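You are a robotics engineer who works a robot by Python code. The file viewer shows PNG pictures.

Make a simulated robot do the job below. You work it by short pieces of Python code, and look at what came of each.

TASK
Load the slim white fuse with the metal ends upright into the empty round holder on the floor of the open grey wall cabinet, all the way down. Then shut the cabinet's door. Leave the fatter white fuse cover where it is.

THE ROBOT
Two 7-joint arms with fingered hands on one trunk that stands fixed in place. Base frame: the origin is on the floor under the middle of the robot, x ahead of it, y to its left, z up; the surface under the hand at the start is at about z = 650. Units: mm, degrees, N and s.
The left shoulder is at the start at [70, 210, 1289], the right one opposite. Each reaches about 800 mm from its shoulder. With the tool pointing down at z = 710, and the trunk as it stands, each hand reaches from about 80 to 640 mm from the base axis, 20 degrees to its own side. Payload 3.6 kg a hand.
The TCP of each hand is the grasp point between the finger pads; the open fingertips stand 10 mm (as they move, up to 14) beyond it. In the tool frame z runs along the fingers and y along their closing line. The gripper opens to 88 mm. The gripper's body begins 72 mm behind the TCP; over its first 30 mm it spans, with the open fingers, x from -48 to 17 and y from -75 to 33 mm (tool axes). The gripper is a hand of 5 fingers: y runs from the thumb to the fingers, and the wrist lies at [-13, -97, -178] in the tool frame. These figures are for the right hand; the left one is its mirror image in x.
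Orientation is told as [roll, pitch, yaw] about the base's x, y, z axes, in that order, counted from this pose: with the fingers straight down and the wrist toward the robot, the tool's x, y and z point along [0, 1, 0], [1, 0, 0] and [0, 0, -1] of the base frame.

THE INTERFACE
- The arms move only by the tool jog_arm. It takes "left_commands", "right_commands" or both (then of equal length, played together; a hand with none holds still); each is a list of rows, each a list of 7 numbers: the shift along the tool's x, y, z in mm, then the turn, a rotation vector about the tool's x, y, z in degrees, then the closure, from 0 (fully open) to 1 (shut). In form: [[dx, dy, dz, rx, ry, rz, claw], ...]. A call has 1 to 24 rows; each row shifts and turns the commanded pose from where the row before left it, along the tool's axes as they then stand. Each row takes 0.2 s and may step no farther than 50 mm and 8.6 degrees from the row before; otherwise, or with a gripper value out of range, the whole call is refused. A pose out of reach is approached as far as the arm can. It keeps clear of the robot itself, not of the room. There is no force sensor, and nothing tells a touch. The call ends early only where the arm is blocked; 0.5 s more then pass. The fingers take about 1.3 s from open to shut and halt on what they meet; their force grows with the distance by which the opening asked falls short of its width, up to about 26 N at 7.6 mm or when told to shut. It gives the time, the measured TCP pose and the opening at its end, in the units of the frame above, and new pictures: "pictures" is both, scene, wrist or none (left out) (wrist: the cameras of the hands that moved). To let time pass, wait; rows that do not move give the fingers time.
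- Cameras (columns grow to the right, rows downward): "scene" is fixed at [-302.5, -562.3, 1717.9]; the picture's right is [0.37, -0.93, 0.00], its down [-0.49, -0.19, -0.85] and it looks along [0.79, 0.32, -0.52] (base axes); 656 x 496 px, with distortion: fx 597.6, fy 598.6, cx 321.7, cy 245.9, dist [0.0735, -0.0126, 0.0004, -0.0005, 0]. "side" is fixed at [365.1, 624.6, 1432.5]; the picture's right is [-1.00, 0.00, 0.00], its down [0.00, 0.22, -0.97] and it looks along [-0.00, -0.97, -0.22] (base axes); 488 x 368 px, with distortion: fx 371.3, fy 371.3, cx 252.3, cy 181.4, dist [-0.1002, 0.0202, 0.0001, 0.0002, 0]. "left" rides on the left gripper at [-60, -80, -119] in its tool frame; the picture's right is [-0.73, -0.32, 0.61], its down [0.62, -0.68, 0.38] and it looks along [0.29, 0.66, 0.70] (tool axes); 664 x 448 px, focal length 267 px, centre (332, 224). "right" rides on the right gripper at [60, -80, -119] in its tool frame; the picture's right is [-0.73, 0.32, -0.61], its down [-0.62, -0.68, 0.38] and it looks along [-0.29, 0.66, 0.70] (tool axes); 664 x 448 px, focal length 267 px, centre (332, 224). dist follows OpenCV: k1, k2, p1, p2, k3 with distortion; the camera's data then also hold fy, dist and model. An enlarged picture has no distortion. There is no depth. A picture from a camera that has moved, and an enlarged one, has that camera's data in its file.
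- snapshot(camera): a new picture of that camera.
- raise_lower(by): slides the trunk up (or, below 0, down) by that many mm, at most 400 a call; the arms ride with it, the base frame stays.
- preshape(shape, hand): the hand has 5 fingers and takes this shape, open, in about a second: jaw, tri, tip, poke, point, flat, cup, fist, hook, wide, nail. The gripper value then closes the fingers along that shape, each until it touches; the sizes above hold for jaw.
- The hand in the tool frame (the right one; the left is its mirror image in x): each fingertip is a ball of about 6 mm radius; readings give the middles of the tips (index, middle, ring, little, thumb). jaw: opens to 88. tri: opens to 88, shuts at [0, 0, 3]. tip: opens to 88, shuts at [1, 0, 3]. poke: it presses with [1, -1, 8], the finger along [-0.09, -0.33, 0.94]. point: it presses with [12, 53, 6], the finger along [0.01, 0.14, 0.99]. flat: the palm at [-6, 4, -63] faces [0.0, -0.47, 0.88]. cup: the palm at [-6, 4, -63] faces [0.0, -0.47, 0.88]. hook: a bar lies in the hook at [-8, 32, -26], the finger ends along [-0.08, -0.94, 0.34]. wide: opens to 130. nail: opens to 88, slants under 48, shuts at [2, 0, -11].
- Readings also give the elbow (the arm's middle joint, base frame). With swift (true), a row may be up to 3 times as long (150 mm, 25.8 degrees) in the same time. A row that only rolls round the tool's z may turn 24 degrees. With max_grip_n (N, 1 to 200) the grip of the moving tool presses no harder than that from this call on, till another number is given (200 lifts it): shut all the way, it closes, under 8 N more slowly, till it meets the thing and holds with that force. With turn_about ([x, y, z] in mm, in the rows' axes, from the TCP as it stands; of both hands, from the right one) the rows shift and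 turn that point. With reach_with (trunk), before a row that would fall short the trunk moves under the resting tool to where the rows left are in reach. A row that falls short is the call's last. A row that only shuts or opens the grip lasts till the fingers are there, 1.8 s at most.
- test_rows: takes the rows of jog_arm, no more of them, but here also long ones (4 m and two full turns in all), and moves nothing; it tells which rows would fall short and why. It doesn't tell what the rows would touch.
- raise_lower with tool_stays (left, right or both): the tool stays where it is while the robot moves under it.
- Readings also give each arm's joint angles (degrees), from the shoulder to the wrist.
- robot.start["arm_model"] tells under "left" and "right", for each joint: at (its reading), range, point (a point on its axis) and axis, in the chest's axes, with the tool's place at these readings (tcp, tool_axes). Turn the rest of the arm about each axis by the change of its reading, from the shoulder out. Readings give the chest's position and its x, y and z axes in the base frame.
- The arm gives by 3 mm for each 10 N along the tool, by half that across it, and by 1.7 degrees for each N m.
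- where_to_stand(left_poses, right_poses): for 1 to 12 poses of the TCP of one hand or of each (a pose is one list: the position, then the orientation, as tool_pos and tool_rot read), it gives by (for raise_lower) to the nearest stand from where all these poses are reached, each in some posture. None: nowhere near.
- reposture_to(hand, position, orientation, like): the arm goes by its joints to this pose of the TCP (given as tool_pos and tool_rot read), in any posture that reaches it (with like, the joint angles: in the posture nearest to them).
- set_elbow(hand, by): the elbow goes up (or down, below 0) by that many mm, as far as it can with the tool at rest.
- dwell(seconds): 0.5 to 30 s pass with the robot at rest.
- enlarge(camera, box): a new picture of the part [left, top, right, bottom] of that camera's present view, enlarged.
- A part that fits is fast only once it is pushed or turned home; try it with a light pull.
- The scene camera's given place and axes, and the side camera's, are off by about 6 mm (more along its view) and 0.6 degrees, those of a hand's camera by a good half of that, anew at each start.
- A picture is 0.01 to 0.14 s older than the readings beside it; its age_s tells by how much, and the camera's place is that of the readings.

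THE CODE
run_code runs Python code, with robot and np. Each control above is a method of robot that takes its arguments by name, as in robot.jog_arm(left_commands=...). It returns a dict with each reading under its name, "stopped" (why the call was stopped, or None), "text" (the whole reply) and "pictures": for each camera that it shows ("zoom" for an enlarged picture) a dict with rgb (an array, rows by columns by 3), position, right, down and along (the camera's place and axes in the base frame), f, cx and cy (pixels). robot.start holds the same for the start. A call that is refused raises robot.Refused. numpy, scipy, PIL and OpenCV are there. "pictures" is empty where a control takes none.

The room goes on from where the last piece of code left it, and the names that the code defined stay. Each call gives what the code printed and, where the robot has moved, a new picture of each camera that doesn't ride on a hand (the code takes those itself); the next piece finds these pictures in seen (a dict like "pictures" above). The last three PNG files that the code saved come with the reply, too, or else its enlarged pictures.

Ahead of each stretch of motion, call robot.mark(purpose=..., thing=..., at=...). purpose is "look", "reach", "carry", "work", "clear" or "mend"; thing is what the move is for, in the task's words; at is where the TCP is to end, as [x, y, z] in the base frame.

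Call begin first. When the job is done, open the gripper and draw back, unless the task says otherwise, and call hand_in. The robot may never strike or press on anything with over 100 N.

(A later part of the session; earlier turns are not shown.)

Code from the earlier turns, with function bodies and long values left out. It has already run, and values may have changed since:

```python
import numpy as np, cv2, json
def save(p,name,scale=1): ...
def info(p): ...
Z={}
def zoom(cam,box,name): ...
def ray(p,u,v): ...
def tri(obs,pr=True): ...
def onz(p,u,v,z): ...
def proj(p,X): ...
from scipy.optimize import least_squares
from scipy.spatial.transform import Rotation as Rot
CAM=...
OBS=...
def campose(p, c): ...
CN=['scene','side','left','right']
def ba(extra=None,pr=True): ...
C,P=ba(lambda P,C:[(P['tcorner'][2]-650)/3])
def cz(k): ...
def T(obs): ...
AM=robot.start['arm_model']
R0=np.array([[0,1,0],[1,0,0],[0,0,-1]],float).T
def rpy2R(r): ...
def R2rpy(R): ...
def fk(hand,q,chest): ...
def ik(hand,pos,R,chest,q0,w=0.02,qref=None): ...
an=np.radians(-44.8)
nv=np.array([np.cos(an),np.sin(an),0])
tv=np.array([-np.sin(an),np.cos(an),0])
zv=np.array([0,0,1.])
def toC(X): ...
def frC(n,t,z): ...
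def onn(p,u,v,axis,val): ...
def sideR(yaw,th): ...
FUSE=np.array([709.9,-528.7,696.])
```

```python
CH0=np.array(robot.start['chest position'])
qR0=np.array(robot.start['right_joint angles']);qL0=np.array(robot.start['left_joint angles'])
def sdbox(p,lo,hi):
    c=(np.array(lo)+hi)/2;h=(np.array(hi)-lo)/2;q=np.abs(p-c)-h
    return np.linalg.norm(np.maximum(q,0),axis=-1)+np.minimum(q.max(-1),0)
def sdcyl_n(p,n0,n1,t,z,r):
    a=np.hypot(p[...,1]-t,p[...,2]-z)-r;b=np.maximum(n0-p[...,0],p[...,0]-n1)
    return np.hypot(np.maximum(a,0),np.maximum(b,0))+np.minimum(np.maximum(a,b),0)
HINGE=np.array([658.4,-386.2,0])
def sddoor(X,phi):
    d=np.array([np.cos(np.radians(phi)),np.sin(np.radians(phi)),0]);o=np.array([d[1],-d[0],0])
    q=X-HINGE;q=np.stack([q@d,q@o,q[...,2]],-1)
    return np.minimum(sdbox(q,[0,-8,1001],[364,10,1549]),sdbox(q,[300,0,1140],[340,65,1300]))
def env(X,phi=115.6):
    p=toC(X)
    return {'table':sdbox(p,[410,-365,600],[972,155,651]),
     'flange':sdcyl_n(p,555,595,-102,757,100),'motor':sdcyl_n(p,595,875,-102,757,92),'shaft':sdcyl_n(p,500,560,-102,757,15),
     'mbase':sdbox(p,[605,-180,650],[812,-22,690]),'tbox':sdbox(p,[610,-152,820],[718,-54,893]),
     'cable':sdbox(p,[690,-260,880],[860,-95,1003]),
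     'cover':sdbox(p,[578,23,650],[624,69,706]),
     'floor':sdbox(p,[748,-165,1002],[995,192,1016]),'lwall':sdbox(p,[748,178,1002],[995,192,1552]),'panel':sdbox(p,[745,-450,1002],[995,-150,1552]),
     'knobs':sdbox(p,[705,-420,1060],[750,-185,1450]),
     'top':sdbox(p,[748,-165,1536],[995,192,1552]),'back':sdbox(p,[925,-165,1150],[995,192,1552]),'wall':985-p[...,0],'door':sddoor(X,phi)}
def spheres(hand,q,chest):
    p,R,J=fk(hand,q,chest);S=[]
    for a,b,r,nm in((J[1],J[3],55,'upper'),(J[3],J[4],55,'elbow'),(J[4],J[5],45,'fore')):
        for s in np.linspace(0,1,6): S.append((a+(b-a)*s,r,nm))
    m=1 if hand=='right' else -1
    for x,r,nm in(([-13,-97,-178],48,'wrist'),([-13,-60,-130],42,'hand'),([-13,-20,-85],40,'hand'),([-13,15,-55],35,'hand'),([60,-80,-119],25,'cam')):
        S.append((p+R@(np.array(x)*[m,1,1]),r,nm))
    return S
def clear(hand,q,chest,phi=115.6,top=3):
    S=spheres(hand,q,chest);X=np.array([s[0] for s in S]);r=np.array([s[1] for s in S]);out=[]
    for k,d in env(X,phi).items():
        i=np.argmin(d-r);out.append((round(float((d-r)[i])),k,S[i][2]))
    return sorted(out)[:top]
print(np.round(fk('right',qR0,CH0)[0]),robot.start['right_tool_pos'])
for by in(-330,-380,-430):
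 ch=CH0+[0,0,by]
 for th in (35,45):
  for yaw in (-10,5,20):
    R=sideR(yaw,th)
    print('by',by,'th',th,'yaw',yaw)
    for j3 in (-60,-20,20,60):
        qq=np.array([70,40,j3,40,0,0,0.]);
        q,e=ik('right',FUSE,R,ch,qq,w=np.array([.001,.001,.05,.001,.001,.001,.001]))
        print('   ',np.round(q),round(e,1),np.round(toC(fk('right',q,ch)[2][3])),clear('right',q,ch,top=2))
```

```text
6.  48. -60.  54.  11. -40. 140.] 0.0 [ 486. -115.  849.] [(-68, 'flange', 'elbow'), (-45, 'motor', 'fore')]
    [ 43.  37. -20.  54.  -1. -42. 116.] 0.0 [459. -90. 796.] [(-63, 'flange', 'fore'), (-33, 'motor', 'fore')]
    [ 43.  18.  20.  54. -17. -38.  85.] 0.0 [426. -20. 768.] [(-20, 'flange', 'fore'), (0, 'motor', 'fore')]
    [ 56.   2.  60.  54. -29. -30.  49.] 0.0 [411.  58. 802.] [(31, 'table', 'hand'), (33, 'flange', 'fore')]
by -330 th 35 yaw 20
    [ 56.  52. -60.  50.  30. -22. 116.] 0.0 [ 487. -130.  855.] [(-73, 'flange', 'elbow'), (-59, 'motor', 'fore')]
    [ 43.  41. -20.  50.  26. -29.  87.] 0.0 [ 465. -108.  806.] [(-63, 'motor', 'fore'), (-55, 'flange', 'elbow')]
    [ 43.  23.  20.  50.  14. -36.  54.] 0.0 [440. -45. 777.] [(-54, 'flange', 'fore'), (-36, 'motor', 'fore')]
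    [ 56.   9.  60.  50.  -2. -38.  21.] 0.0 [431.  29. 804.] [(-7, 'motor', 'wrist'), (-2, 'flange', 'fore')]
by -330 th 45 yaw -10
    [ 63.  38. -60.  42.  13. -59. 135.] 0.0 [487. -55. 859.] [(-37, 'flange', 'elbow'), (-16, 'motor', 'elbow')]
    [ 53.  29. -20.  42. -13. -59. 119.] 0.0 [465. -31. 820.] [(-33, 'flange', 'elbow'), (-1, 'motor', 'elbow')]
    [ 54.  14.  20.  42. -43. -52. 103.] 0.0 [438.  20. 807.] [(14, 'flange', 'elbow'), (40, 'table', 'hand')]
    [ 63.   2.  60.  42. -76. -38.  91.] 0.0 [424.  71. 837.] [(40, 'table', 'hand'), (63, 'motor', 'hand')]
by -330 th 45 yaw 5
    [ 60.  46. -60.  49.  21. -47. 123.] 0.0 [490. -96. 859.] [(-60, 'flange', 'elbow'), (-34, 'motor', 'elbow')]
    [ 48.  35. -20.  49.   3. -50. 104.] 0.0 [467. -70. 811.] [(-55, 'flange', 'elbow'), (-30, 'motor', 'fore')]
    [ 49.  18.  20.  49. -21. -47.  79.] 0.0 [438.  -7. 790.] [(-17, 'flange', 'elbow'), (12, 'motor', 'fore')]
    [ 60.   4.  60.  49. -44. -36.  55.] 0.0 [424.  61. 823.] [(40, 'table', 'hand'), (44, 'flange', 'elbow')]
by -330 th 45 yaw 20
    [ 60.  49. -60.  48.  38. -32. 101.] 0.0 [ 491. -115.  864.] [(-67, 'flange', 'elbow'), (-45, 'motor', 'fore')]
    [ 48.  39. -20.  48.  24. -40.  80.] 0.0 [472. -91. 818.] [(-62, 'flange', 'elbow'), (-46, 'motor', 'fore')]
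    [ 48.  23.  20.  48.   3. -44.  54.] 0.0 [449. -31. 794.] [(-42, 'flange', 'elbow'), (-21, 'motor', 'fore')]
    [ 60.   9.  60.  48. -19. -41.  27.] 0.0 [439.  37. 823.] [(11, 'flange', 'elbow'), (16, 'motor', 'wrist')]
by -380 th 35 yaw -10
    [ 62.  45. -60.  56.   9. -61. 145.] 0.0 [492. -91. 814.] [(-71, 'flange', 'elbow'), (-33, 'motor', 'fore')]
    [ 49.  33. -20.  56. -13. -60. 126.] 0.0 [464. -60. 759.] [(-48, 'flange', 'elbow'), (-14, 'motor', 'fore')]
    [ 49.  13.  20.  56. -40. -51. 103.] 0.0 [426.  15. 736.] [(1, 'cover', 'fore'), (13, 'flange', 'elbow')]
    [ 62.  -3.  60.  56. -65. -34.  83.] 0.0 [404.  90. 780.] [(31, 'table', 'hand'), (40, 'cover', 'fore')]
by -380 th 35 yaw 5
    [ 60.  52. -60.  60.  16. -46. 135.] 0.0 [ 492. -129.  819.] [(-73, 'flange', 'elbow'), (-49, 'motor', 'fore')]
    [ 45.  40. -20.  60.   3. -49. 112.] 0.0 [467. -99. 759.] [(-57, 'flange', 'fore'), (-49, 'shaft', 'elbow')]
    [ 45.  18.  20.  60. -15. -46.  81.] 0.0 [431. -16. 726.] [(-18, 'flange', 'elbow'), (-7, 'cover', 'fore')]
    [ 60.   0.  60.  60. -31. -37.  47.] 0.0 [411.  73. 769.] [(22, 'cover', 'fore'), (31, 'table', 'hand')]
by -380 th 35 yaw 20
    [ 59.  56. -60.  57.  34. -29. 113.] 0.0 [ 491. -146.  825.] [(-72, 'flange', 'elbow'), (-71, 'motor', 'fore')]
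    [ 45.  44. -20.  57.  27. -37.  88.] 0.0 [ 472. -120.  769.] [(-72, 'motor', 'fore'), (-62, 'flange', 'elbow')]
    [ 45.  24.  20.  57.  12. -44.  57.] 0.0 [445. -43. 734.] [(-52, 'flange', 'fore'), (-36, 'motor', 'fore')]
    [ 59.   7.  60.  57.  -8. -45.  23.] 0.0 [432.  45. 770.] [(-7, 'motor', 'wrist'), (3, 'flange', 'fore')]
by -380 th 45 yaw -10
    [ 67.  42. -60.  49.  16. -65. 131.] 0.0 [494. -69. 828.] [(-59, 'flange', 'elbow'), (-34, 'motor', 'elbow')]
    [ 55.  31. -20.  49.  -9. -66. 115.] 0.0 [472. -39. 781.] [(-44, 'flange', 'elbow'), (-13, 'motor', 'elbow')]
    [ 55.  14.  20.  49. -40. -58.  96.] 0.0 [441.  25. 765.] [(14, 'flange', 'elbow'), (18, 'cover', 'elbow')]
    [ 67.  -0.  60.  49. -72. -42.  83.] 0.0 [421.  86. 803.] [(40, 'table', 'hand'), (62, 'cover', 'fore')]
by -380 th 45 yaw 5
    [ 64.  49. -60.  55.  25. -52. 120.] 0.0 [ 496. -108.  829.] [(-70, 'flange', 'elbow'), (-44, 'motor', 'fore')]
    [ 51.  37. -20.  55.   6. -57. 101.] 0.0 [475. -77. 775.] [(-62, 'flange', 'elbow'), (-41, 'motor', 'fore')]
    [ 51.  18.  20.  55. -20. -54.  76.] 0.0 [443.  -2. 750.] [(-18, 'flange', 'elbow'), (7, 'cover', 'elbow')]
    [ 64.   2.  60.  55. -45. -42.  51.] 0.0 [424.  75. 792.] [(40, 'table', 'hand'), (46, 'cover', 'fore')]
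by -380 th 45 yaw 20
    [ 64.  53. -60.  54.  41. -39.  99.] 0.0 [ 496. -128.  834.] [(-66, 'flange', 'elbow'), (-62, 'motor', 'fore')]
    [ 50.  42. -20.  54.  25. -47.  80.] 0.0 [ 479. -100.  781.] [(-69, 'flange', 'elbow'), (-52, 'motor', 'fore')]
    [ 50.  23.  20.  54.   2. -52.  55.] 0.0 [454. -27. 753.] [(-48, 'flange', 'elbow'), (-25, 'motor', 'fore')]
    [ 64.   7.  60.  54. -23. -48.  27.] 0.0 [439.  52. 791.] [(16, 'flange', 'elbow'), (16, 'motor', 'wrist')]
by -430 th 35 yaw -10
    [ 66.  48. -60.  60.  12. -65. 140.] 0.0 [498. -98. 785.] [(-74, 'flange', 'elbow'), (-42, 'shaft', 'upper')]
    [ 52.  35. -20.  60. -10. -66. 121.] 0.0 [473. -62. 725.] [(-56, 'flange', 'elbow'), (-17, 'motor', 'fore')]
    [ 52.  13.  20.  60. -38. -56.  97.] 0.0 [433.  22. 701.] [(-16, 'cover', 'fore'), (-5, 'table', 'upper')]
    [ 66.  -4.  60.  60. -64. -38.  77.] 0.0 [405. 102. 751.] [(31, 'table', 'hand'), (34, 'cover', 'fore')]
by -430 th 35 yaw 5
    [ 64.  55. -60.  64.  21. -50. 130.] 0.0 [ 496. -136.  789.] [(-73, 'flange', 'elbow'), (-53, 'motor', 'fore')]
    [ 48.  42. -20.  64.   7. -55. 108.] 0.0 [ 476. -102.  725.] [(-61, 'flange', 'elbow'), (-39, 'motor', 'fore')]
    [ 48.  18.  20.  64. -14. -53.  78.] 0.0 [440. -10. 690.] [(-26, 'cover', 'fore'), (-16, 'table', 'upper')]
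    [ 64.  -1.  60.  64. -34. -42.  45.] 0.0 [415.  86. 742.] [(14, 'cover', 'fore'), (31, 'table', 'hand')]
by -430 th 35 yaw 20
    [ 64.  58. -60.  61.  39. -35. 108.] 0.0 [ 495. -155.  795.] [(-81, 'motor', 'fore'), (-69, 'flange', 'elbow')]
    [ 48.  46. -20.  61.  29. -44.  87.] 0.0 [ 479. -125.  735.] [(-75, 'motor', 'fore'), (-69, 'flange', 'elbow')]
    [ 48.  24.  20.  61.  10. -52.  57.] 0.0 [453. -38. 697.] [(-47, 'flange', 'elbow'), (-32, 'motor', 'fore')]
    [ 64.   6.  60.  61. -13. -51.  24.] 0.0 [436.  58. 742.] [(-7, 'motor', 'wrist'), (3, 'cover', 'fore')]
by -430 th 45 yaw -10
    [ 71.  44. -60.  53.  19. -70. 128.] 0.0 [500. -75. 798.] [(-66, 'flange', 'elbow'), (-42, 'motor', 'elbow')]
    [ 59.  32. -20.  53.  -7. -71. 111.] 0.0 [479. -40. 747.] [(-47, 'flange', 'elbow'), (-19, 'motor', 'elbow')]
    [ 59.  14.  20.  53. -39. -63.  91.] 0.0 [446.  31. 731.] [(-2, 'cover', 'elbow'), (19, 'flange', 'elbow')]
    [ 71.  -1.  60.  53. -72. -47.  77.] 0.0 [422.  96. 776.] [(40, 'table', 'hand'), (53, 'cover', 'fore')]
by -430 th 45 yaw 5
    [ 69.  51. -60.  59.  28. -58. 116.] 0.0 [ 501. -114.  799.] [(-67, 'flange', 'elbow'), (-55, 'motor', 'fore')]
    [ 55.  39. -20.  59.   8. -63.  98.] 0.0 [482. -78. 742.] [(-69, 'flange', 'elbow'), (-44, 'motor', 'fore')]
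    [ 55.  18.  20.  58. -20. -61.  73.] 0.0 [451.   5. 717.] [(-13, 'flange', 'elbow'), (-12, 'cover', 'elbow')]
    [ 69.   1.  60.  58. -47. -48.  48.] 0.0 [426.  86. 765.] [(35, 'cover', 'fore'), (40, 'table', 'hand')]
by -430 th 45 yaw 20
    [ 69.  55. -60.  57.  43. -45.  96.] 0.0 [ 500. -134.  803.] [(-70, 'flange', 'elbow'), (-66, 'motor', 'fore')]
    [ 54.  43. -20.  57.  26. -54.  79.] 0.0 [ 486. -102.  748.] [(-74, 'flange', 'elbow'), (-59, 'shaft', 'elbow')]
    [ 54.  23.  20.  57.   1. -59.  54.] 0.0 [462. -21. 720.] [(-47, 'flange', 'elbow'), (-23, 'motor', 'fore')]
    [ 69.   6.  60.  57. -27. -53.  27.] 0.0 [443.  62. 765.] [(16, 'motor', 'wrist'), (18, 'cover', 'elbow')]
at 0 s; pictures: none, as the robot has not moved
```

```python
ST=dict(robot.start)
def cur(hand): return np.array(ST[hand+'_tool_pos'],float),rpy2R(ST[hand+'_tool_rot'])
def row(p0,Ra,p1,Rb,c): return list(map(float,np.r_[Ra.T@(p1-p0),np.degrees(Rot.from_matrix(Ra.T@Rb).as_rotvec()),c]))
p0,Ra=cur('right')
for by in(-200,-240,-280,-320):
  for th,yaw in((35,-5),(35,5),(45,0),(45,10),(25,0)):
    R=sideR(yaw,th);ch=CH0+[0,0,by]
    out=[]
    for j3 in (-110,-80,-50,-20,20):
        qq=np.array([70,40,j3,40,0,0,60.]);
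        q,e=ik('right',FUSE,R,ch,qq,w=np.array([.001,.001,.05,.001,.001,.001,.001]))
        out.append((j3,round(e),clear('right',q,ch,top=1)[0][:2]))
    print(by,th,yaw,'j4',round(q[3]),out)
mid=np.array([480,-420,1150.])
r=robot.test_rows(right_commands=[row(p0,Ra,mid,sideR(0,45),0),row(mid,sideR(0,45),FUSE+[0,0,280],sideR(0,45),0)])
print(r)
```

```text
-200 35 -5 j4 11 [(-110, 15, (30, 'flange')), (-80, 15, (26, 'flange')), (-50, 15, (21, 'flange')), (-20, 15, (22, 'flange')), (20, 15, (31, 'flange'))]
-200 35 5 j4 11 [(-110, 12, (15, 'flange')), (-80, 12, (13, 'flange')), (-50, 12, (8, 'flange')), (-20, 12, (8, 'flange')), (20, 12, (15, 'flange'))]
-200 45 0 j4 11 [(-110, 15, (42, 'tbox')), (-80, 15, (34, 'flange')), (-50, 15, (29, 'flange')), (-20, 15, (28, 'flange')), (20, 15, (36, 'flange'))]
-200 45 10 j4 11 [(-110, 13, (27, 'tbox')), (-80, 13, (25, 'flange')), (-50, 13, (18, 'flange')), (-20, 13, (17, 'flange')), (20, 13, (23, 'flange'))]
-200 25 0 j4 17 [(-110, 17, (0, 'flange')), (-80, 16, (6, 'flange')), (-50, 16, (2, 'flange')), (-20, 17, (3, 'flange')), (20, 17, (4, 'flange'))]
-240 35 -5 j4 23 [(-110, 0, (15, 'flange')), (-80, 0, (0, 'flange')), (-50, 0, (-10, 'flange')), (-20, 0, (-7, 'flange')), (20, 0, (14, 'flange'))]
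-240 35 5 j4 29 [(-110, 0, (-3, 'flange')), (-80, 0, (-17, 'flange')), (-50, 0, (-32, 'flange')), (-20, 0, (-29, 'flange')), (20, 0, (-6, 'flange'))]
-240 45 0 j4 19 [(-110, 0, (26, 'tbox')), (-80, 0, (15, 'flange')), (-50, 0, (6, 'flange')), (-20, 0, (5, 'flange')), (20, 0, (19, 'flange'))]
-240 45 10 j4 24 [(-110, 0, (2, 'tbox')), (-80, 0, (-1, 'tbox')), (-50, 0, (-14, 'flange')), (-20, 0, (-18, 'flange')), (20, 0, (-2, 'flange'))]
-240 25 0 j4 24 [(-110, 1, (-28, 'flange')), (-80, 0, (-27, 'flange')), (-50, 0, (-27, 'flange')), (-20, 0, (-23, 'flange')), (20, 0, (-6, 'flange'))]
-280 35 -5 j4 40 [(-110, 0, (-2, 'tbox')), (-80, 0, (-28, 'flange')), (-50, 0, (-47, 'flange')), (-20, 0, (-34, 'flange')), (20, 0, (4, 'flange'))]
-280 35 5 j4 43 [(-110, 0, (-20, 'tbox')), (-80, 0, (-39, 'flange')), (-50, 0, (-56, 'flange')), (-20, 0, (-47, 'flange')), (20, 0, (-17, 'flange'))]
-280 45 0 j4 38 [(-110, 0, (-5, 'tbox')), (-80, 0, (-13, 'flange')), (-50, 0, (-33, 'flange')), (-20, 0, (-35, 'flange')), (20, 0, (0, 'flange'))]
-280 45 10 j4 40 [(-110, 0, (-22, 'tbox')), (-80, 0, (-23, 'flange')), (-50, 0, (-46, 'flange')), (-20, 0, (-50, 'flange')), (20, 0, (-19, 'flange'))]
-280 25 0 j4 42 [(-110, 0, (-53, 'flange')), (-80, 0, (-53, 'flange')), (-50, 0, (-53, 'flange')), (-20, 0, (-50, 'flange')), (20, 0, (-14, 'flange'))]
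-320 35 -5 j4 50 [(-110, 0, (-16, 'tbox')), (-80, 0, (-47, 'flange')), (-50, 0, (-59, 'flange')), (-20, 0, (-40, 'flange')), (20, 0, (1, 'flange'))]
-320 35 5 j4 52 [(-110, 0, (-27, 'tbox')), (-80, 0, (-57, 'flange')), (-50, 0, (-62, 'flange')), (-20, 0, (-61, 'flange')), (20, 0, (-21, 'flange'))]
-320 45 0 j4 46 [(-110, 0, (-20, 'tbox')), (-80, 0, (-32, 'flange')), (-50, 0, (-55, 'flange')), (-20, 0, (-51, 'flange')), (20, 0, (-6, 'flange'))]
-320 45 10 j4 48 [(-110, 0, (-32, 'tbox')), (-80, 0, (-41, 'flange')), (-50, 0, (-68, 'flange')), (-20, 0, (-55, 'flange')), (20, 0, (-26, 'flange'))]
-320 25 0 j4 52 [(-110, 0, (-66, 'flange')), (-80, 0, (-66, 'flange')), (-50, 0, (-60, 'flange')), (-20, 0, (-54, 'flange')), (20, 0, (-14, 'flange'))]
{'stopped': None, 'text': 'right hand would fall short: row 2 (row 2: joint 1, 7 at its end (1 is at the shoulder); short by 132.0 mm and 0.0 degrees; another posture of the arm reaches the last pose; with reach_with the robot looks for a place from which the rows are in reach)\nright fingertips at the last pose, as now bent (base frame): [[714.0, -577.0, 979.0], [705.0, -578.0, 969.0], [693.0, -577.0, 961.0], [672.0, -575.0, 963.0], [710.0, -478.0, 976.0]]', 'right hand would fall short': 'row 2 (row 2: joint 1, 7 at its end (1 is at the shoulder); short by 132.0 mm and 0.0 degrees; another posture of the arm reaches the last pose; with reach_with the robot looks for a place from which the rows are in reach)', 'right fingertips at the last pose, as now bent (base frame)': [[714.0, -577.0, 979.0], [705.0, -578.0, 969.0], [693.0, -577.0, 961.0], [672.0, -575.0, 963.0], [710.0, -478.0, 976.0]], 'pictures': {}}
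at 0 s; pictures: scene, side
```

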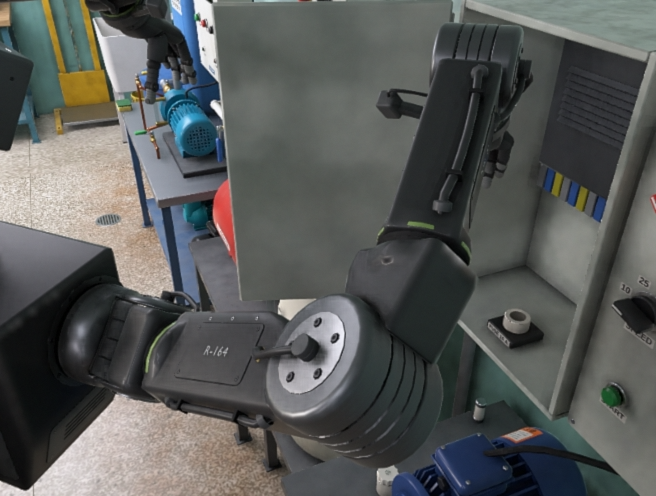

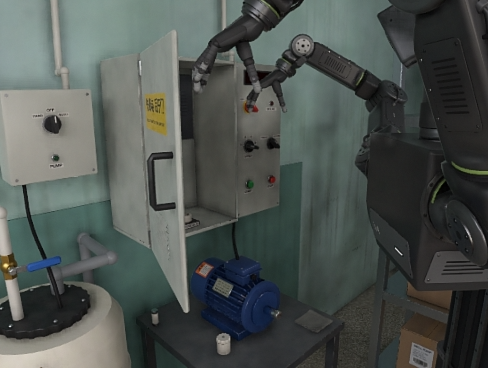

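```python
# grey pipe near the wall
for k,u,v in (('z2',405,160),('z2',430,5),('r1',0,213),('r1',150,45),('side0',113,258),('side0',82,238),('side0',88,280)):
    print(k,[np.round(toC(onn(cz(k),u,v,nv,n))).tolist() for n in (880,960)])
def dik(hand,q,pos,R,ch,n=3):
    lo,hi=np.array(AM[hand]['range']).T
    for _ in range(n):
        p,Rq,J=fk(hand,q,ch);Jm=np.zeros((6,7))
        for i in range(7):
            d=np.zeros(7);d[i]=.01;p2,R2,_=fk(hand,q+d,ch)
            Jm[:,i]=np.r_[p2-p,200*Rot.from_matrix(R2@Rq.T).as_rotvec()]/.01
        e=np.r_[pos-p,200*Rot.from_matrix(R@Rq.T).as_rotvec()]
        q=np.clip(q+Jm.T@np.linalg.solve(Jm@Jm.T+1e-3*np.eye(6),e),lo,hi)
    return q,np.linalg.norm(fk(hand,q,ch)[0]-pos)
from scipy.spatial.transform import Slerp
def interp(p0,Ra,p1,Rb,s): return p0+(p1-p0)*s,Ra@Rot.from_rotvec(Rot.from_matrix(Ra.T@Rb).as_rotvec()*s).as_matrix()
for by,th,yaw,j3 in((-290,40,-12,55),(-290,40,-12,35),(-320,40,-12,55)):
    ch=CH0+[0,0,by];Rg=sideR(yaw,th)
    q,e=ik('right',FUSE,Rg,ch,np.array([55,10,j3,40,-50,-40,90.]),w=np.array([.001,.001,.05,.001,.001,.001,.001]))
    print('== grasp',by,np.round(q),round(e,1),clear('right',q,ch))
    A=frC(690,100,780);RA=sideR(yaw,th)
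    for s in np.linspace(0,1,11)[1:]:
        q,e=dik('right',q,*interp(FUSE,Rg,A,RA,s),ch)
        if round(s*10)%2==0: print(round(s,1),np.round(q),round(e,1),np.round(toC(fk('right',q,ch)[2][3])),clear('right',q,ch))
    qA=q.copy()
    print('trunk',[clear('right',qA,CH0+[0,0,b],top=1) for b in np.linspace(by,0,5)])
    for s in np.linspace(0,1,9):
        q=qR0+(qA-qR0)*s;p=fk('right',q,CH0)[0];print('  rp',np.round(toC(p)),round(float(min(d.min() for d in env(p[None]).values()))),clear('right',q,CH0,top=2))
```

```text
z2 [[880.0, 194.0, 595.0], [960.0, 287.0, 466.0]]
z2 [[880.0, 195.0, 719.0], [960.0, 288.0, 604.0]]
r1 [[880.0, 222.0, 521.0], [960.0, 289.0, 328.0]]
r1 [[880.0, 229.0, 763.0], [960.0, 298.0, 618.0]]
side0 [[880.0, 252.0, 948.0], [960.0, 219.0, 911.0]]
side0 [[880.0, 340.0, 1038.0], [960.0, 313.0, 1008.0]]
side0 [[880.0, 338.0, 902.0], [960.0, 310.0, 862.0]]
== grasp -290 [ 58.   5.  55.  35. -82. -32. 110.] 0.0 [(35, 'table', 'hand'), (57, 'flange', 'elbow'), (63, 'motor', 'hand')]
0.2 [ 55.  -7.  62.  59. -70. -33.  88.] 0.0 [375.  94. 838.] [(52, 'table', 'hand'), (56, 'motor', 'hand'), (78, 'cover', 'fore')]
0.4 [ 53. -16.  62.  75. -62. -36.  76.] 0.0 [335. 118. 830.] [(50, 'motor', 'hand'), (69, 'table', 'hand'), (76, 'cover', 'hand')]
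0.6 [ 51. -23.  61.  88. -58. -39.  68.] 0.0 [300. 134. 827.] [(46, 'motor', 'hand'), (70, 'cover', 'hand'), (81, 'flange', 'hand')]
0.8 [ 46. -23.  56. 100. -54. -44.  64.] 52.8 [288. 127. 811.] [(7, 'motor', 'hand'), (43, 'tbox', 'hand'), (50, 'flange', 'hand')]
1.0 [ 38. -23.  46. 110. -53. -53.  66.] 63.3 [267. 109. 784.] [(8, 'motor', 'hand'), (30, 'tbox', 'hand'), (34, 'flange', 'hand')]
trunk [[(8, 'motor', 'hand')], [(31, 'tbox', 'hand')], [(43, 'floor', 'hand')], [(45, 'floor', 'hand')], [(91, 'door', 'cam')]]
  rp [ 564. -108. 1400.] 160 [(109, 'knobs', 'hand'), (132, 'panel', 'hand')]
  rp [ 627.  -59. 1386.] 149 [(97, 'knobs', 'hand'), (104, 'panel', 'hand')]
  rp [ 676.   -7. 1387.] 159 [(82, 'top', 'hand'), (101, 'panel', 'hand')]
  rp [ 715.   30. 1395.] 145 [(66, 'top', 'hand'), (104, 'panel', 'hand')]
  rp [ 748.   45. 1392.] 133 [(73, 'top', 'hand'), (103, 'panel', 'hand')]
  rp [ 774.   42. 1361.] 136 [(100, 'panel', 'hand'), (115, 'top', 'hand')]
  rp [ 785.   33. 1294.] 140 [(101, 'panel', 'hand'), (132, 'door', 'cam')]
  rp [ 768.   33. 1199.] 145 [(106, 'panel', 'hand'), (113, 'door', 'cam')]
  rp [ 713.   47. 1095.] 87 [(91, 'door', 'cam'), (93, 'floor', 'hand')]
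== grasp -290 [ 54.  10.  35.  35. -64. -39. 113.] 0.0 [(35, 'table', 'hand'), (36, 'flange', 'elbow'), (59, 'cover', 'fore')]
0.2 [ 46.   0.  39.  59. -56. -45.  97.] 0.0 [381.  52. 804.] [(52, 'table', 'hand'), (56, 'motor', 'hand'), (59, 'cover', 'fore')]
0.4 [ 41.  -6.  39.  75. -52. -50.  89.] 0.0 [345.  64. 784.] [(50, 'motor', 'hand'), (69, 'table', 'hand'), (72, 'cover', 'fore')]
0.6 [ 37. -11.  38.  88. -50. -54.  83.] 0.0 [312.  72. 771.] [(46, 'motor', 'hand'), (70, 'cover', 'hand'), (75, 'table', 'elbow')]
0.8 [ 33. -16.  36.  99. -49. -58.  79.] 0.0 [282.  79. 763.] [(43, 'motor', 'hand'), (67, 'cover', 'hand'), (69, 'flange', 'hand')]
1.0 [ 30. -21.  34. 109. -50. -62.  75.] 0.0 [252.  85. 760.] [(42, 'motor', 'hand'), (54, 'flange', 'hand'), (69, 'cover', 'hand')]
trunk [[(42, 'motor', 'hand')], [(65, 'door', 'cam')], [(61, 'door', 'cam')], [(58, 'floor', 'hand')], [(61, 'door', 'cam')]]
  rp [ 564. -108. 1400.] 160 [(109, 'knobs', 'hand'), (132, 'panel', 'hand')]
  rp [ 627.  -61. 1369.] 146 [(93, 'knobs', 'hand'), (100, 'panel', 'hand')]
  rp [ 677.   -7. 1349.] 158 [(100, 'knobs', 'hand'), (100, 'panel', 'hand')]
  rp [ 715.   42. 1335.] 140 [(111, 'knobs', 'fore'), (113, 'panel', 'hand')]
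  rp [ 743.   75. 1317.] 103 [(107, 'lwall', 'hand'), (111, 'door', 'hand')]
  rp [ 762.   92. 1284.] 86 [(98, 'lwall', 'hand'), (103, 'door', 'hand')]
  rp [ 765.   96. 1229.] 82 [(88, 'door', 'cam'), (96, 'lwall', 'hand')]
  rp [ 743.   97. 1153.] 81 [(73, 'door', 'cam'), (97, 'lwall', 'hand')]
  rp [ 690.  100. 1070.] 79 [(61, 'door', 'cam'), (87, 'floor', 'hand')]
== grasp -320 [ 59.   3.  55.  43. -75. -35. 100.] 0.0 [(35, 'table', 'hand'), (61, 'cover', 'fore'), (62, 'flange', 'elbow')]
0.2 [ 56.  -8.  59.  64. -66. -38.  83.] 0.0 [374.  99. 812.] [(52, 'table', 'hand'), (56, 'motor', 'hand'), (73, 'cover', 'fore')]
0.4 [ 54. -16.  58.  79. -60. -41.  74.] 0.0 [337. 120. 804.] [(50, 'motor', 'hand'), (69, 'table', 'hand'), (76, 'cover', 'hand')]
0.6 [ 51. -22.  57.  91. -57. -44.  67.] 0.0 [303. 135. 800.] [(46, 'motor', 'hand'), (70, 'cover', 'hand'), (81, 'flange', 'hand')]
0.8 [ 47. -23.  53. 102. -55. -50.  64.] 41.3 [290. 130. 786.] [(14, 'motor', 'hand'), (53, 'tbox', 'hand'), (54, 'flange', 'hand')]
1.0 [ 40. -23.  43. 112. -53. -58.  64.] 49.7 [271. 115. 762.] [(14, 'motor', 'hand'), (36, 'flange', 'hand'), (41, 'tbox', 'hand')]
trunk [[(14, 'motor', 'hand')], [(41, 'tbox', 'hand')], [(45, 'floor', 'hand')], [(57, 'floor', 'hand')], [(84, 'door', 'cam')]]
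  rp [ 564. -108. 1400.] 160 [(109, 'knobs', 'hand'), (132, 'panel', 'hand')]
  rp [ 625.  -60. 1383.] 148 [(97, 'knobs', 'hand'), (104, 'panel', 'hand')]
  rp [ 674.   -8. 1382.] 158 [(87, 'top', 'hand'), (103, 'panel', 'hand')]
  rp [ 712.   32. 1390.] 151 [(71, 'top', 'hand'), (108, 'panel', 'hand')]
  rp [ 742.   50. 1389.] 128 [(75, 'top', 'hand'), (111, 'panel', 'hand')]
  rp [ 766.   51. 1363.] 127 [(111, 'panel', 'hand'), (111, 'top', 'hand')]
  rp [ 777.   45. 1304.] 133 [(113, 'panel', 'hand'), (125, 'door', 'cam')]
  rp [ 760.   45. 1216.] 133 [(106, 'door', 'cam'), (119, 'panel', 'hand')]
  rp [ 708.   58. 1119.] 110 [(84, 'door', 'cam'), (115, 'floor', 'hand')]
at 0 s; pictures: none, as the robot has not moved
```

```python
zoom('side',[40,215,170,330],'s5')
W3=np.array([.001,.001,.05,.001,.001,.001,.001])
by=-295;ch=CH0+[0,0,by];Rg=sideR(-12,40)
for An,At,Az,ya,tha in((690,100,780,-12,40),(650,70,830,-12,35),(620,50,880,-12,25),(640,80,800,-5,30),(660,60,850,-12,25),(600,60,820,-5,25)):
  for j3 in(30,40):
    A=frC(An,At,Az);RA=sideR(ya,tha)
    qA,e=ik('right',A,RA,ch,np.array([30,-15,j3,109,-50,-62,75.]),w=W3)
    ps=[fk('right',qR0+(qA-qR0)*s,CH0)[0] for s in np.linspace(0,1,13)]
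    d=(ps[-1]-ps[0]);d/=np.linalg.norm(d)
    dev=max(np.linalg.norm(np.cross(p-ps[0],d)) for p in ps)
    cl=min(clear('right',qR0+(qA-qR0)*s,CH0,top=1)[0] for s in np.linspace(0,1,13))
    tr=min(clear('right',qA,CH0+[0,0,b],top=1)[0] for b in np.linspace(by,0,7))
    q=qA.copy();mc=[]
    B=frC(790,112,750)
    for (a,Ra_,b,Rb_) in((A,RA,B,Rg),(B,Rg,FUSE,Rg)):
        for s in np.linspace(0,1,7)[1:]:
            q,e2=dik('right',q,*interp(a,Ra_,b,Rb_,s),ch);mc.append(clear('right',q,ch,top=1)[0])
    print((An,At,Az,ya,tha),np.round(qA),round(e),'dev',round(dev),'nmax',round(max(p@nv for p in ps)),cl,tr,'| reach',min(mc),np.round(q),clear('right',q,ch,top=2))
```

```text
s5 (372, 488, 3) {'position': array([ 365.1,  624.6, 1432.5]), 'right': array([-1.    ,  0.0031,  0.    ]), 'down': array([ 7.000e-04,  2.231e-01, -9.748e-01]), 'along': array([-0.003 , -0.9748, -0.2231]), 'f': 1130.4, 'cx': 709.4, 'cy': -103.0, 'age_s': 0.052}
(690, 100, 780, -12, 40) [ 28. -17.  30. 110. -48. -66.  77.] 0 dev 153 nmax 759 (61, 'door', 'cam') (42, 'motor', 'hand') | reach (33, 'flange', 'elbow') [ 53.  10.  33.  37. -61. -40. 112.] [(33, 'flange', 'elbow'), (35, 'table', 'hand')]
(690, 100, 780, -12, 40) [ 32. -23.  37. 110. -50. -60.  72.] 0 dev 174 nmax 767 (61, 'door', 'cam') (42, 'motor', 'hand') | reach (35, 'table', 'hand') [ 55.   8.  40.  37. -67. -38. 111.] [(35, 'table', 'hand'), (41, 'flange', 'elbow')]
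(650, 70, 830, -12, 35) [ 26. -22.  30. 125. -45. -68.  69.] 0 dev 157 nmax 707 (77, 'door', 'hand') (29, 'flange', 'hand') | reach (33, 'motor', 'hand') [ 54.   9.  35.  37. -63. -39. 112.] [(35, 'table', 'hand'), (36, 'flange', 'elbow')]
(650, 70, 830, -12, 35) [ 27. -23.  31. 125. -45. -67.  68.] 0 dev 161 nmax 708 (78, 'door', 'hand') (29, 'flange', 'hand') | reach (33, 'motor', 'hand') [ 54.   9.  36.  37. -64. -39. 112.] [(35, 'table', 'hand'), (37, 'flange', 'elbow')]
(620, 50, 880, -12, 25) [ 23. -23.  27. 137. -41. -68.  69.] 0 dev 158 nmax 660 (68, 'door', 'hand') (33, 'tbox', 'hand') | reach (33, 'flange', 'hand') [ 54.  10.  35.  37. -62. -40. 112.] [(35, 'flange', 'elbow'), (35, 'table', 'hand')]
(620, 50, 880, -12, 25) [ 23. -23.  27. 137. -41. -68.  69.] 0 dev 158 nmax 660 (68, 'door', 'hand') (33, 'tbox', 'hand') | reach (33, 'flange', 'hand') [ 54.  10.  35.  37. -62. -40. 112.] [(35, 'flange', 'elbow'), (35, 'table', 'hand')]
(640, 80, 800, -5, 30) [ 17. -22.  30. 127. -32. -60.  70.] 0 dev 156 nmax 686 (62, 'door', 'hand') (15, 'flange', 'hand') | reach (24, 'motor', 'hand') [ 54.   9.  35.  37. -63. -39. 112.] [(35, 'table', 'hand'), (36, 'flange', 'elbow')]
(640, 80, 800, -5, 30) [ 18. -23.  31. 127. -32. -59.  68.] 0 dev 161 nmax 688 (63, 'door', 'hand') (15, 'flange', 'hand') | reach (24, 'motor', 'hand') [ 54.   9.  37.  37. -64. -39. 111.] [(35, 'table', 'hand'), (38, 'flange', 'elbow')]
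(660, 60, 850, -12, 25) [ 23. -19.  30. 127. -39. -62.  75.] 0 dev 154 nmax 700 (75, 'door', 'hand') (29, 'flange', 'hand') | reach (30, 'motor', 'hand') [ 54.  10.  34.  37. -62. -40. 112.] [(34, 'flange', 'elbow'), (35, 'table', 'hand')]
(660, 60, 850, -12, 25) [ 26. -23.  34. 127. -39. -59.  70.] 0 dev 167 nmax 704 (79, 'door', 'hand') (29, 'flange', 'hand') | reach (30, 'motor', 'hand') [ 54.   9.  38.  37. -65. -38. 111.] [(35, 'table', 'hand'), (40, 'flange', 'elbow')]
(600, 60, 820, -5, 25) [  8. -23.  27. 138. -29. -60.  72.] 0 dev 160 nmax 638 (53, 'door', 'hand') (2, 'flange', 'hand') | reach (6, 'flange', 'hand') [ 54.  10.  33.  37. -61. -40. 112.] [(34, 'flange', 'elbow'), (35, 'table', 'hand')]
(600, 60, 820, -5, 25) [  8. -23.  27. 138. -29. -60.  72.] 0 dev 160 nmax 638 (53, 'door', 'hand') (2, 'flange', 'hand') | reach (6, 'flange', 'hand') [ 54.  10.  33.  37. -61. -40. 112.] [(34, 'flange', 'elbow'), (35, 'table', 'hand')]
at 0 s; pictures: s5.png
```

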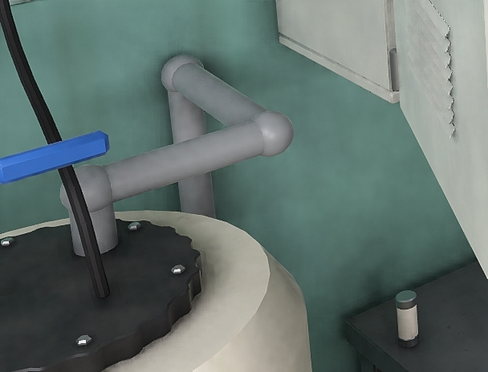

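```python
LOG=[]
def upd(r,show=True):
    global ST
    for k,v in r.items():
        if k not in('pictures','text'): ST[k]=v
    if show:
        print('t',r.get('time'),'stopped',r.get('stopped'),'chest',ST['chest position'])
        for h in('right','left'):
            print(' ',h,ST[h+'_tool_pos'],np.round(toC(ST[h+'_tool_pos']),1),ST[h+'_tool_rot'],'w',ST[h+'_width'],'q',ST[h+'_joint angles'],'elbowC',np.round(toC(ST[h+'_elbow'])))
    return r
A=frC(675,85,800);RA=sideR(-14,36)
qA,e=ik('right',A,RA,ch,np.array([30,-15,34,109,-50,-62,75.]),w=W3)
print(np.round(qA),e,min(clear('right',qR0+(qA-qR0)*s,CH0,top=1)[0] for s in np.linspace(0,1,13)),min(clear('right',qA,CH0+[0,0,b],top=1)[0] for b in np.linspace(by,0,7)))
robot.mark(purpose='reach',thing='slim white fuse',at=[float(v) for v in FUSE])
r=upd(robot.preshape(shape='tri',hand='right'));print(r['right_fingertips'])
Ah=A+[0,0,-by]
r=upd(robot.reposture_to(hand='right',position=[float(v) for v in Ah],orientation=[float(v) for v in R2rpy(RA)],like=[float(v) for v in qA]))
print(r['text'])
def snap(c,name,scale=1.5):
    p=robot.snapshot(camera=c)['pictures'][c];Z[name]=p;CAM[name]=c;save(p,name+'.png',scale);return p
snap('right','rA0');
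```

```text
[ 29. -23.  33. 116. -50. -62.  75.] 0.0004279426540654806 (83, 'door', 'cam') (34, 'motor', 'hand')
t 0.9 stopped None chest [2.8, -2.4, 1290.1]
  right [324.3, -477.1, 1397.1] [ 566.3 -110.  1397.1] [0.1, 0.1, 0.1] w 86.1 q [44.6, 123.5, -13.3, 100.4, 122.2, -80.9, 1.5] elbowC [ 314. -350. 1428.]
  left [410.1, -31.5, 1447.1] [ 313.2  266.6 1447.1] [0.1, 0.2, 0.0] w 87.9 q [159.1, 11.2, -109.3, 87.5, -57.6, 80.8, -111.9] elbowC [ -38.  304. 1570.]
[[7.0, 49.1, 2.6], [-7.3, 50.2, 3.4], [-21.2, -6.4, -42.6], [-30.9, -8.2, -47.2], [-0.7, -50.7, 0.1]]
t 6.2 stopped None chest [3.5, -0.9, 1289.5]
  right [537.7, -415.3, 1095.2] [ 674.2   84.2 1095.2] [53.9, -0.1, -104.0] w 86.1 q [-51.8, 136.9, 17.1, 116.6, -138.3, 79.2, 27.5] elbowC [ 483. -105. 1407.]
  left [410.1, -31.5, 1447.1] [ 313.2  266.6 1447.1] [0.1, 0.2, 0.0] w 87.9 q [159.3, 11.2, -109.2, 87.7, -57.5, 80.9, -111.6] elbowC [ -38.  302. 1572.]
time: 6.2
left_tool_pos: [410.1, -31.5, 1447.1]
left_tool_rot: [0.1, 0.2, 0.0]
left_width: 87.9
left_shape: jaw
left_fingertips: [[-4.7, 49.5, 1.4], [9.4, 50.5, 3.0], [22.6, 49.6, 0.0], [36.2, 47.7, -16.1], [0.7, -50.7, 1.0]]
left_joint angles: [159.3, 11.2, -109.2, 87.7, -57.5, 80.9, -111.6]
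left_elbow: [185.9, 241.6, 1572.5]
right_tool_pos: [537.7, -415.3, 1095.2]
right_tool_rot: [53.9, -0.1, -104.0]
right_width: 86.1
right_shape: tri
right_fingertips: [[7.0, 49.1, 2.6], [-7.3, 50.2, 3.4], [-21.1, -5.5, -45.5], [-30.0, -6.4, -51.6], [-0.7, -50.7, 0.1]]
right_joint angles: [-51.8, 136.9, 17.1, 116.6, -138.3, 79.2, 27.5]
right_elbow: [268.3, -414.6, 1407.1]
trunk travel left (down, up): [-825.0, 115.0]
chest position: [3.5, -0.9, 1289.5]
chest axes: [[1.0, 0.0, -0.0023], [0.0, 1.0, 0.0011], [0.0023, -0.0011, 1.0]]
at 6 s; pictures: scene, side, rA0.png
```

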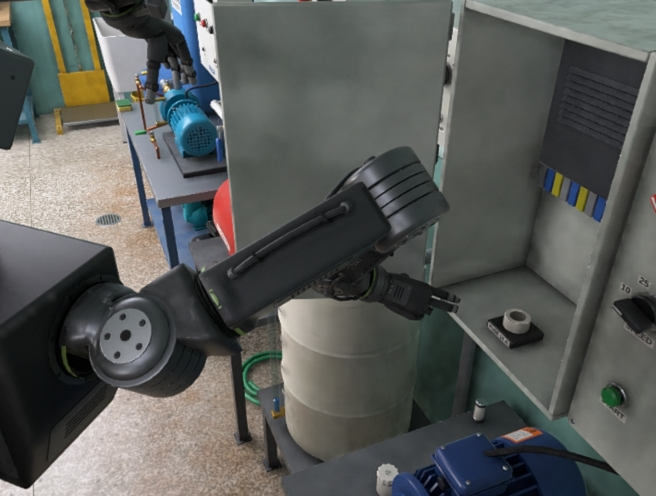

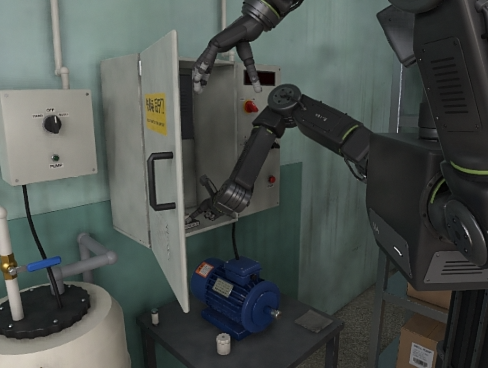

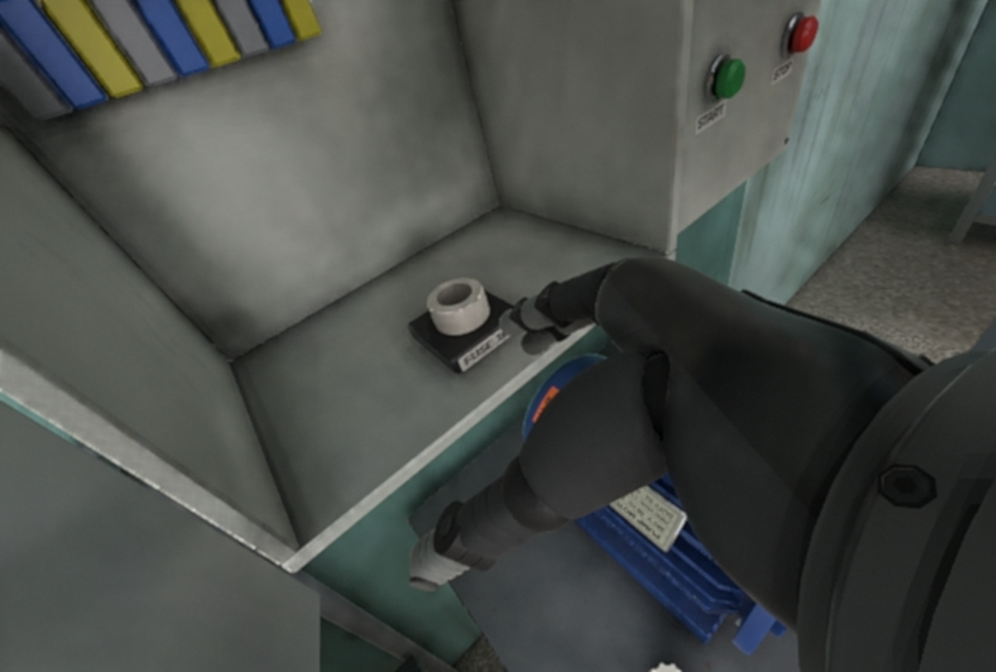

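```python
qc=np.array(ST['right_joint angles']);CHc=np.array(ST['chest position'])
print(np.round(fk('right',qc,CHc)[0],1),np.round(fk('right',qc,CHc)[2][3]),ST['right_elbow'])
zoom('right',[260,160,360,260],'rA1');CAM['rA1']='right'
lo,hi=np.array(AM['right']['range']).T
def marg(q,hand='right'):
    lo,hi=np.array(AM[hand]['range']).T;m=np.minimum(q-lo,hi-q);return (round(float(m.min())),int(m.argmin())+1)
for by in(-400,-450,-500,-550,-600):
  for th,yaw in((30,-15),(30,0),(40,-10),(40,5),(50,0)):
    R=sideR(yaw,th);ch=CH0+[0,0,by];out=[]
    for j1 in(-62,-54):
        q,e=ik('right',FUSE,R,ch,np.array([j1,140,17,50,-138,50,27.]),w=np.array([.1,.001,.001,.001,.001,.001,.001]))
        out.append((np.round(q).astype(int).tolist(),round(e),clear('right',q,ch,top=1)[0]))
    print(by,th,yaw,out)
```

```text
[ 538.6 -413.3 1098.7] [ 270. -412. 1411.] [268.3, -414.6, 1407.1]
rA1 (448, 664, 3) {'position': array([ 497.6, -322.8, 1213.6]), 'right': array([-0.9689, -0.0917, -0.2297]), 'down': array([ 0.1092,  0.6747, -0.73  ]), 'along': array([ 0.222 , -0.7324, -0.6436]), 'f': 1197.5, 'cx': 430.6, 'cy': 286.7, 'age_s': 0.036}
-400 30 -15 [([-66, 147, 12, 68, -128, 43, 16], 29, (28, 'tbox', 'elbow')), ([-66, 147, 12, 68, -128, 43, 16], 29, (28, 'tbox', 'elbow'))]
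-400 30 0 [([-66, 147, 5, 68, -145, 30, 28], 14, (16, 'tbox', 'elbow')), ([-66, 147, 5, 68, -145, 30, 28], 14, (16, 'tbox', 'elbow'))]
-400 40 -10 [([-66, 147, 12, 64, -116, 38, -3], 21, (29, 'tbox', 'elbow')), ([-66, 147, 12, 64, -116, 38, -3], 21, (29, 'tbox', 'elbow'))]
-400 40 5 [([-66, 147, 5, 63, -127, 22, 3], 8, (17, 'tbox', 'elbow')), ([-66, 147, 5, 63, -127, 22, 3], 8, (17, 'tbox', 'elbow'))]
-400 50 0 [([-66, 147, 11, 59, -100, 30, -29], 15, (27, 'tbox', 'elbow')), ([-66, 147, 11, 59, -100, 30, -29], 15, (27, 'tbox', 'elbow'))]
-450 30 -15 [([-66, 147, 17, 63, -124, 47, 7], 5, (19, 'flange', 'elbow')), ([-66, 147, 17, 63, -124, 47, 7], 5, (19, 'flange', 'elbow'))]
-450 30 0 [([-62, 147, 6, 67, -138, 30, 19], 0, (9, 'tbox', 'elbow')), ([-62, 147, 5, 67, -138, 30, 19], 0, (10, 'tbox', 'elbow'))]
-450 40 -10 [([-66, 147, 18, 58, -110, 43, -15], 0, (21, 'tbox', 'elbow')), ([-66, 147, 18, 58, -110, 43, -15], 0, (21, 'tbox', 'elbow'))]
-450 40 5 [([-62, 141, 15, 63, -119, 28, -18], 0, (-10, 'tbox', 'elbow')), ([-61, 147, 5, 63, -115, 23, -11], 0, (8, 'tbox', 'elbow'))]
-450 50 0 [([-64, 147, 15, 53, -91, 36, -43], 0, (15, 'tbox', 'elbow')), ([-64, 147, 15, 53, -91, 36, -43], 0, (15, 'tbox', 'elbow'))]
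-500 30 -15 [([-62, 145, 22, 63, -122, 51, -2], 0, (-7, 'flange', 'elbow')), ([-61, 147, 18, 63, -119, 49, -1], 0, (1, 'flange', 'elbow'))]
-500 30 0 [([-62, 132, 34, 68, -137, 42, -11], 0, (-52, 'flange', 'elbow')), ([-55, 147, 4, 68, -130, 29, 9], 0, (1, 'flange', 'elbow'))]
-500 40 -10 [([-62, 143, 27, 59, -112, 49, -25], 0, (-10, 'flange', 'elbow')), ([-60, 147, 17, 59, -105, 44, -22], 0, (7, 'flange', 'elbow'))]
-500 40 5 [([-62, 132, 37, 63, -120, 39, -37], 0, (-44, 'flange', 'elbow')), ([-55, 147, 5, 63, -104, 24, -25], 0, (6, 'tbox', 'elbow'))]
-500 50 0 [([-62, 141, 29, 53, -98, 45, -51], 0, (-12, 'flange', 'elbow')), ([-59, 147, 15, 53, -86, 39, -51], 0, (10, 'flange', 'elbow'))]
-550 30 -15 [([-62, 138, 40, 62, -128, 59, -15], 0, (-54, 'flange', 'elbow')), ([-56, 147, 18, 62, -114, 50, -8], 0, (-16, 'flange', 'elbow'))]
-550 30 0 [([-62, 128, 47, 68, -135, 47, -26], 0, (-74, 'flange', 'elbow')), ([-54, 134, 28, 68, -128, 40, -17], 0, (-61, 'flange', 'elbow'))]
-550 40 -10 [([-62, 138, 43, 57, -117, 58, -35], 0, (-52, 'flange', 'elbow')), ([-55, 147, 19, 57, -100, 47, -31], 0, (-12, 'flange', 'elbow'))]
-550 40 5 [([-62, 129, 50, 62, -119, 47, -49], 0, (-72, 'flange', 'elbow')), ([-54, 136, 29, 62, -109, 38, -43], 0, (-52, 'flange', 'elbow'))]
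-550 50 0 [([-62, 138, 44, 50, -104, 54, -60], 0, (-48, 'flange', 'elbow')), ([-56, 147, 18, 50, -82, 44, -59], 0, (-12, 'flange', 'elbow'))]
-600 30 -15 [([-62, 136, 51, 60, -130, 64, -25], 0, (-69, 'flange', 'elbow')), ([-54, 143, 29, 60, -116, 56, -19], 0, (-46, 'flange', 'elbow'))]
-600 30 0 [([-62, 126, 58, 66, -132, 52, -37], 0, (-73, 'flange', 'elbow')), ([-54, 131, 41, 66, -126, 46, -31], 0, (-67, 'flange', 'elbow'))]
-600 40 -10 [([-62, 137, 54, 53, -119, 63, -44], 0, (-67, 'flange', 'elbow')), ([-54, 144, 29, 53, -102, 54, -40], 0, (-40, 'flange', 'elbow'))]
-600 40 5 [([-62, 129, 60, 58, -118, 53, -58], 0, (-74, 'flange', 'elbow')), ([-54, 133, 41, 58, -108, 46, -55], 0, (-69, 'flange', 'elbow'))]
-600 50 0 [([-62, 139, 54, 44, -106, 60, -68], 0, (-62, 'flange', 'elbow')), ([-54, 147, 23, 44, -80, 50, -68], 0, (-34, 'flange', 'elbow'))]
at 6 s; pictures: rA1.png
```

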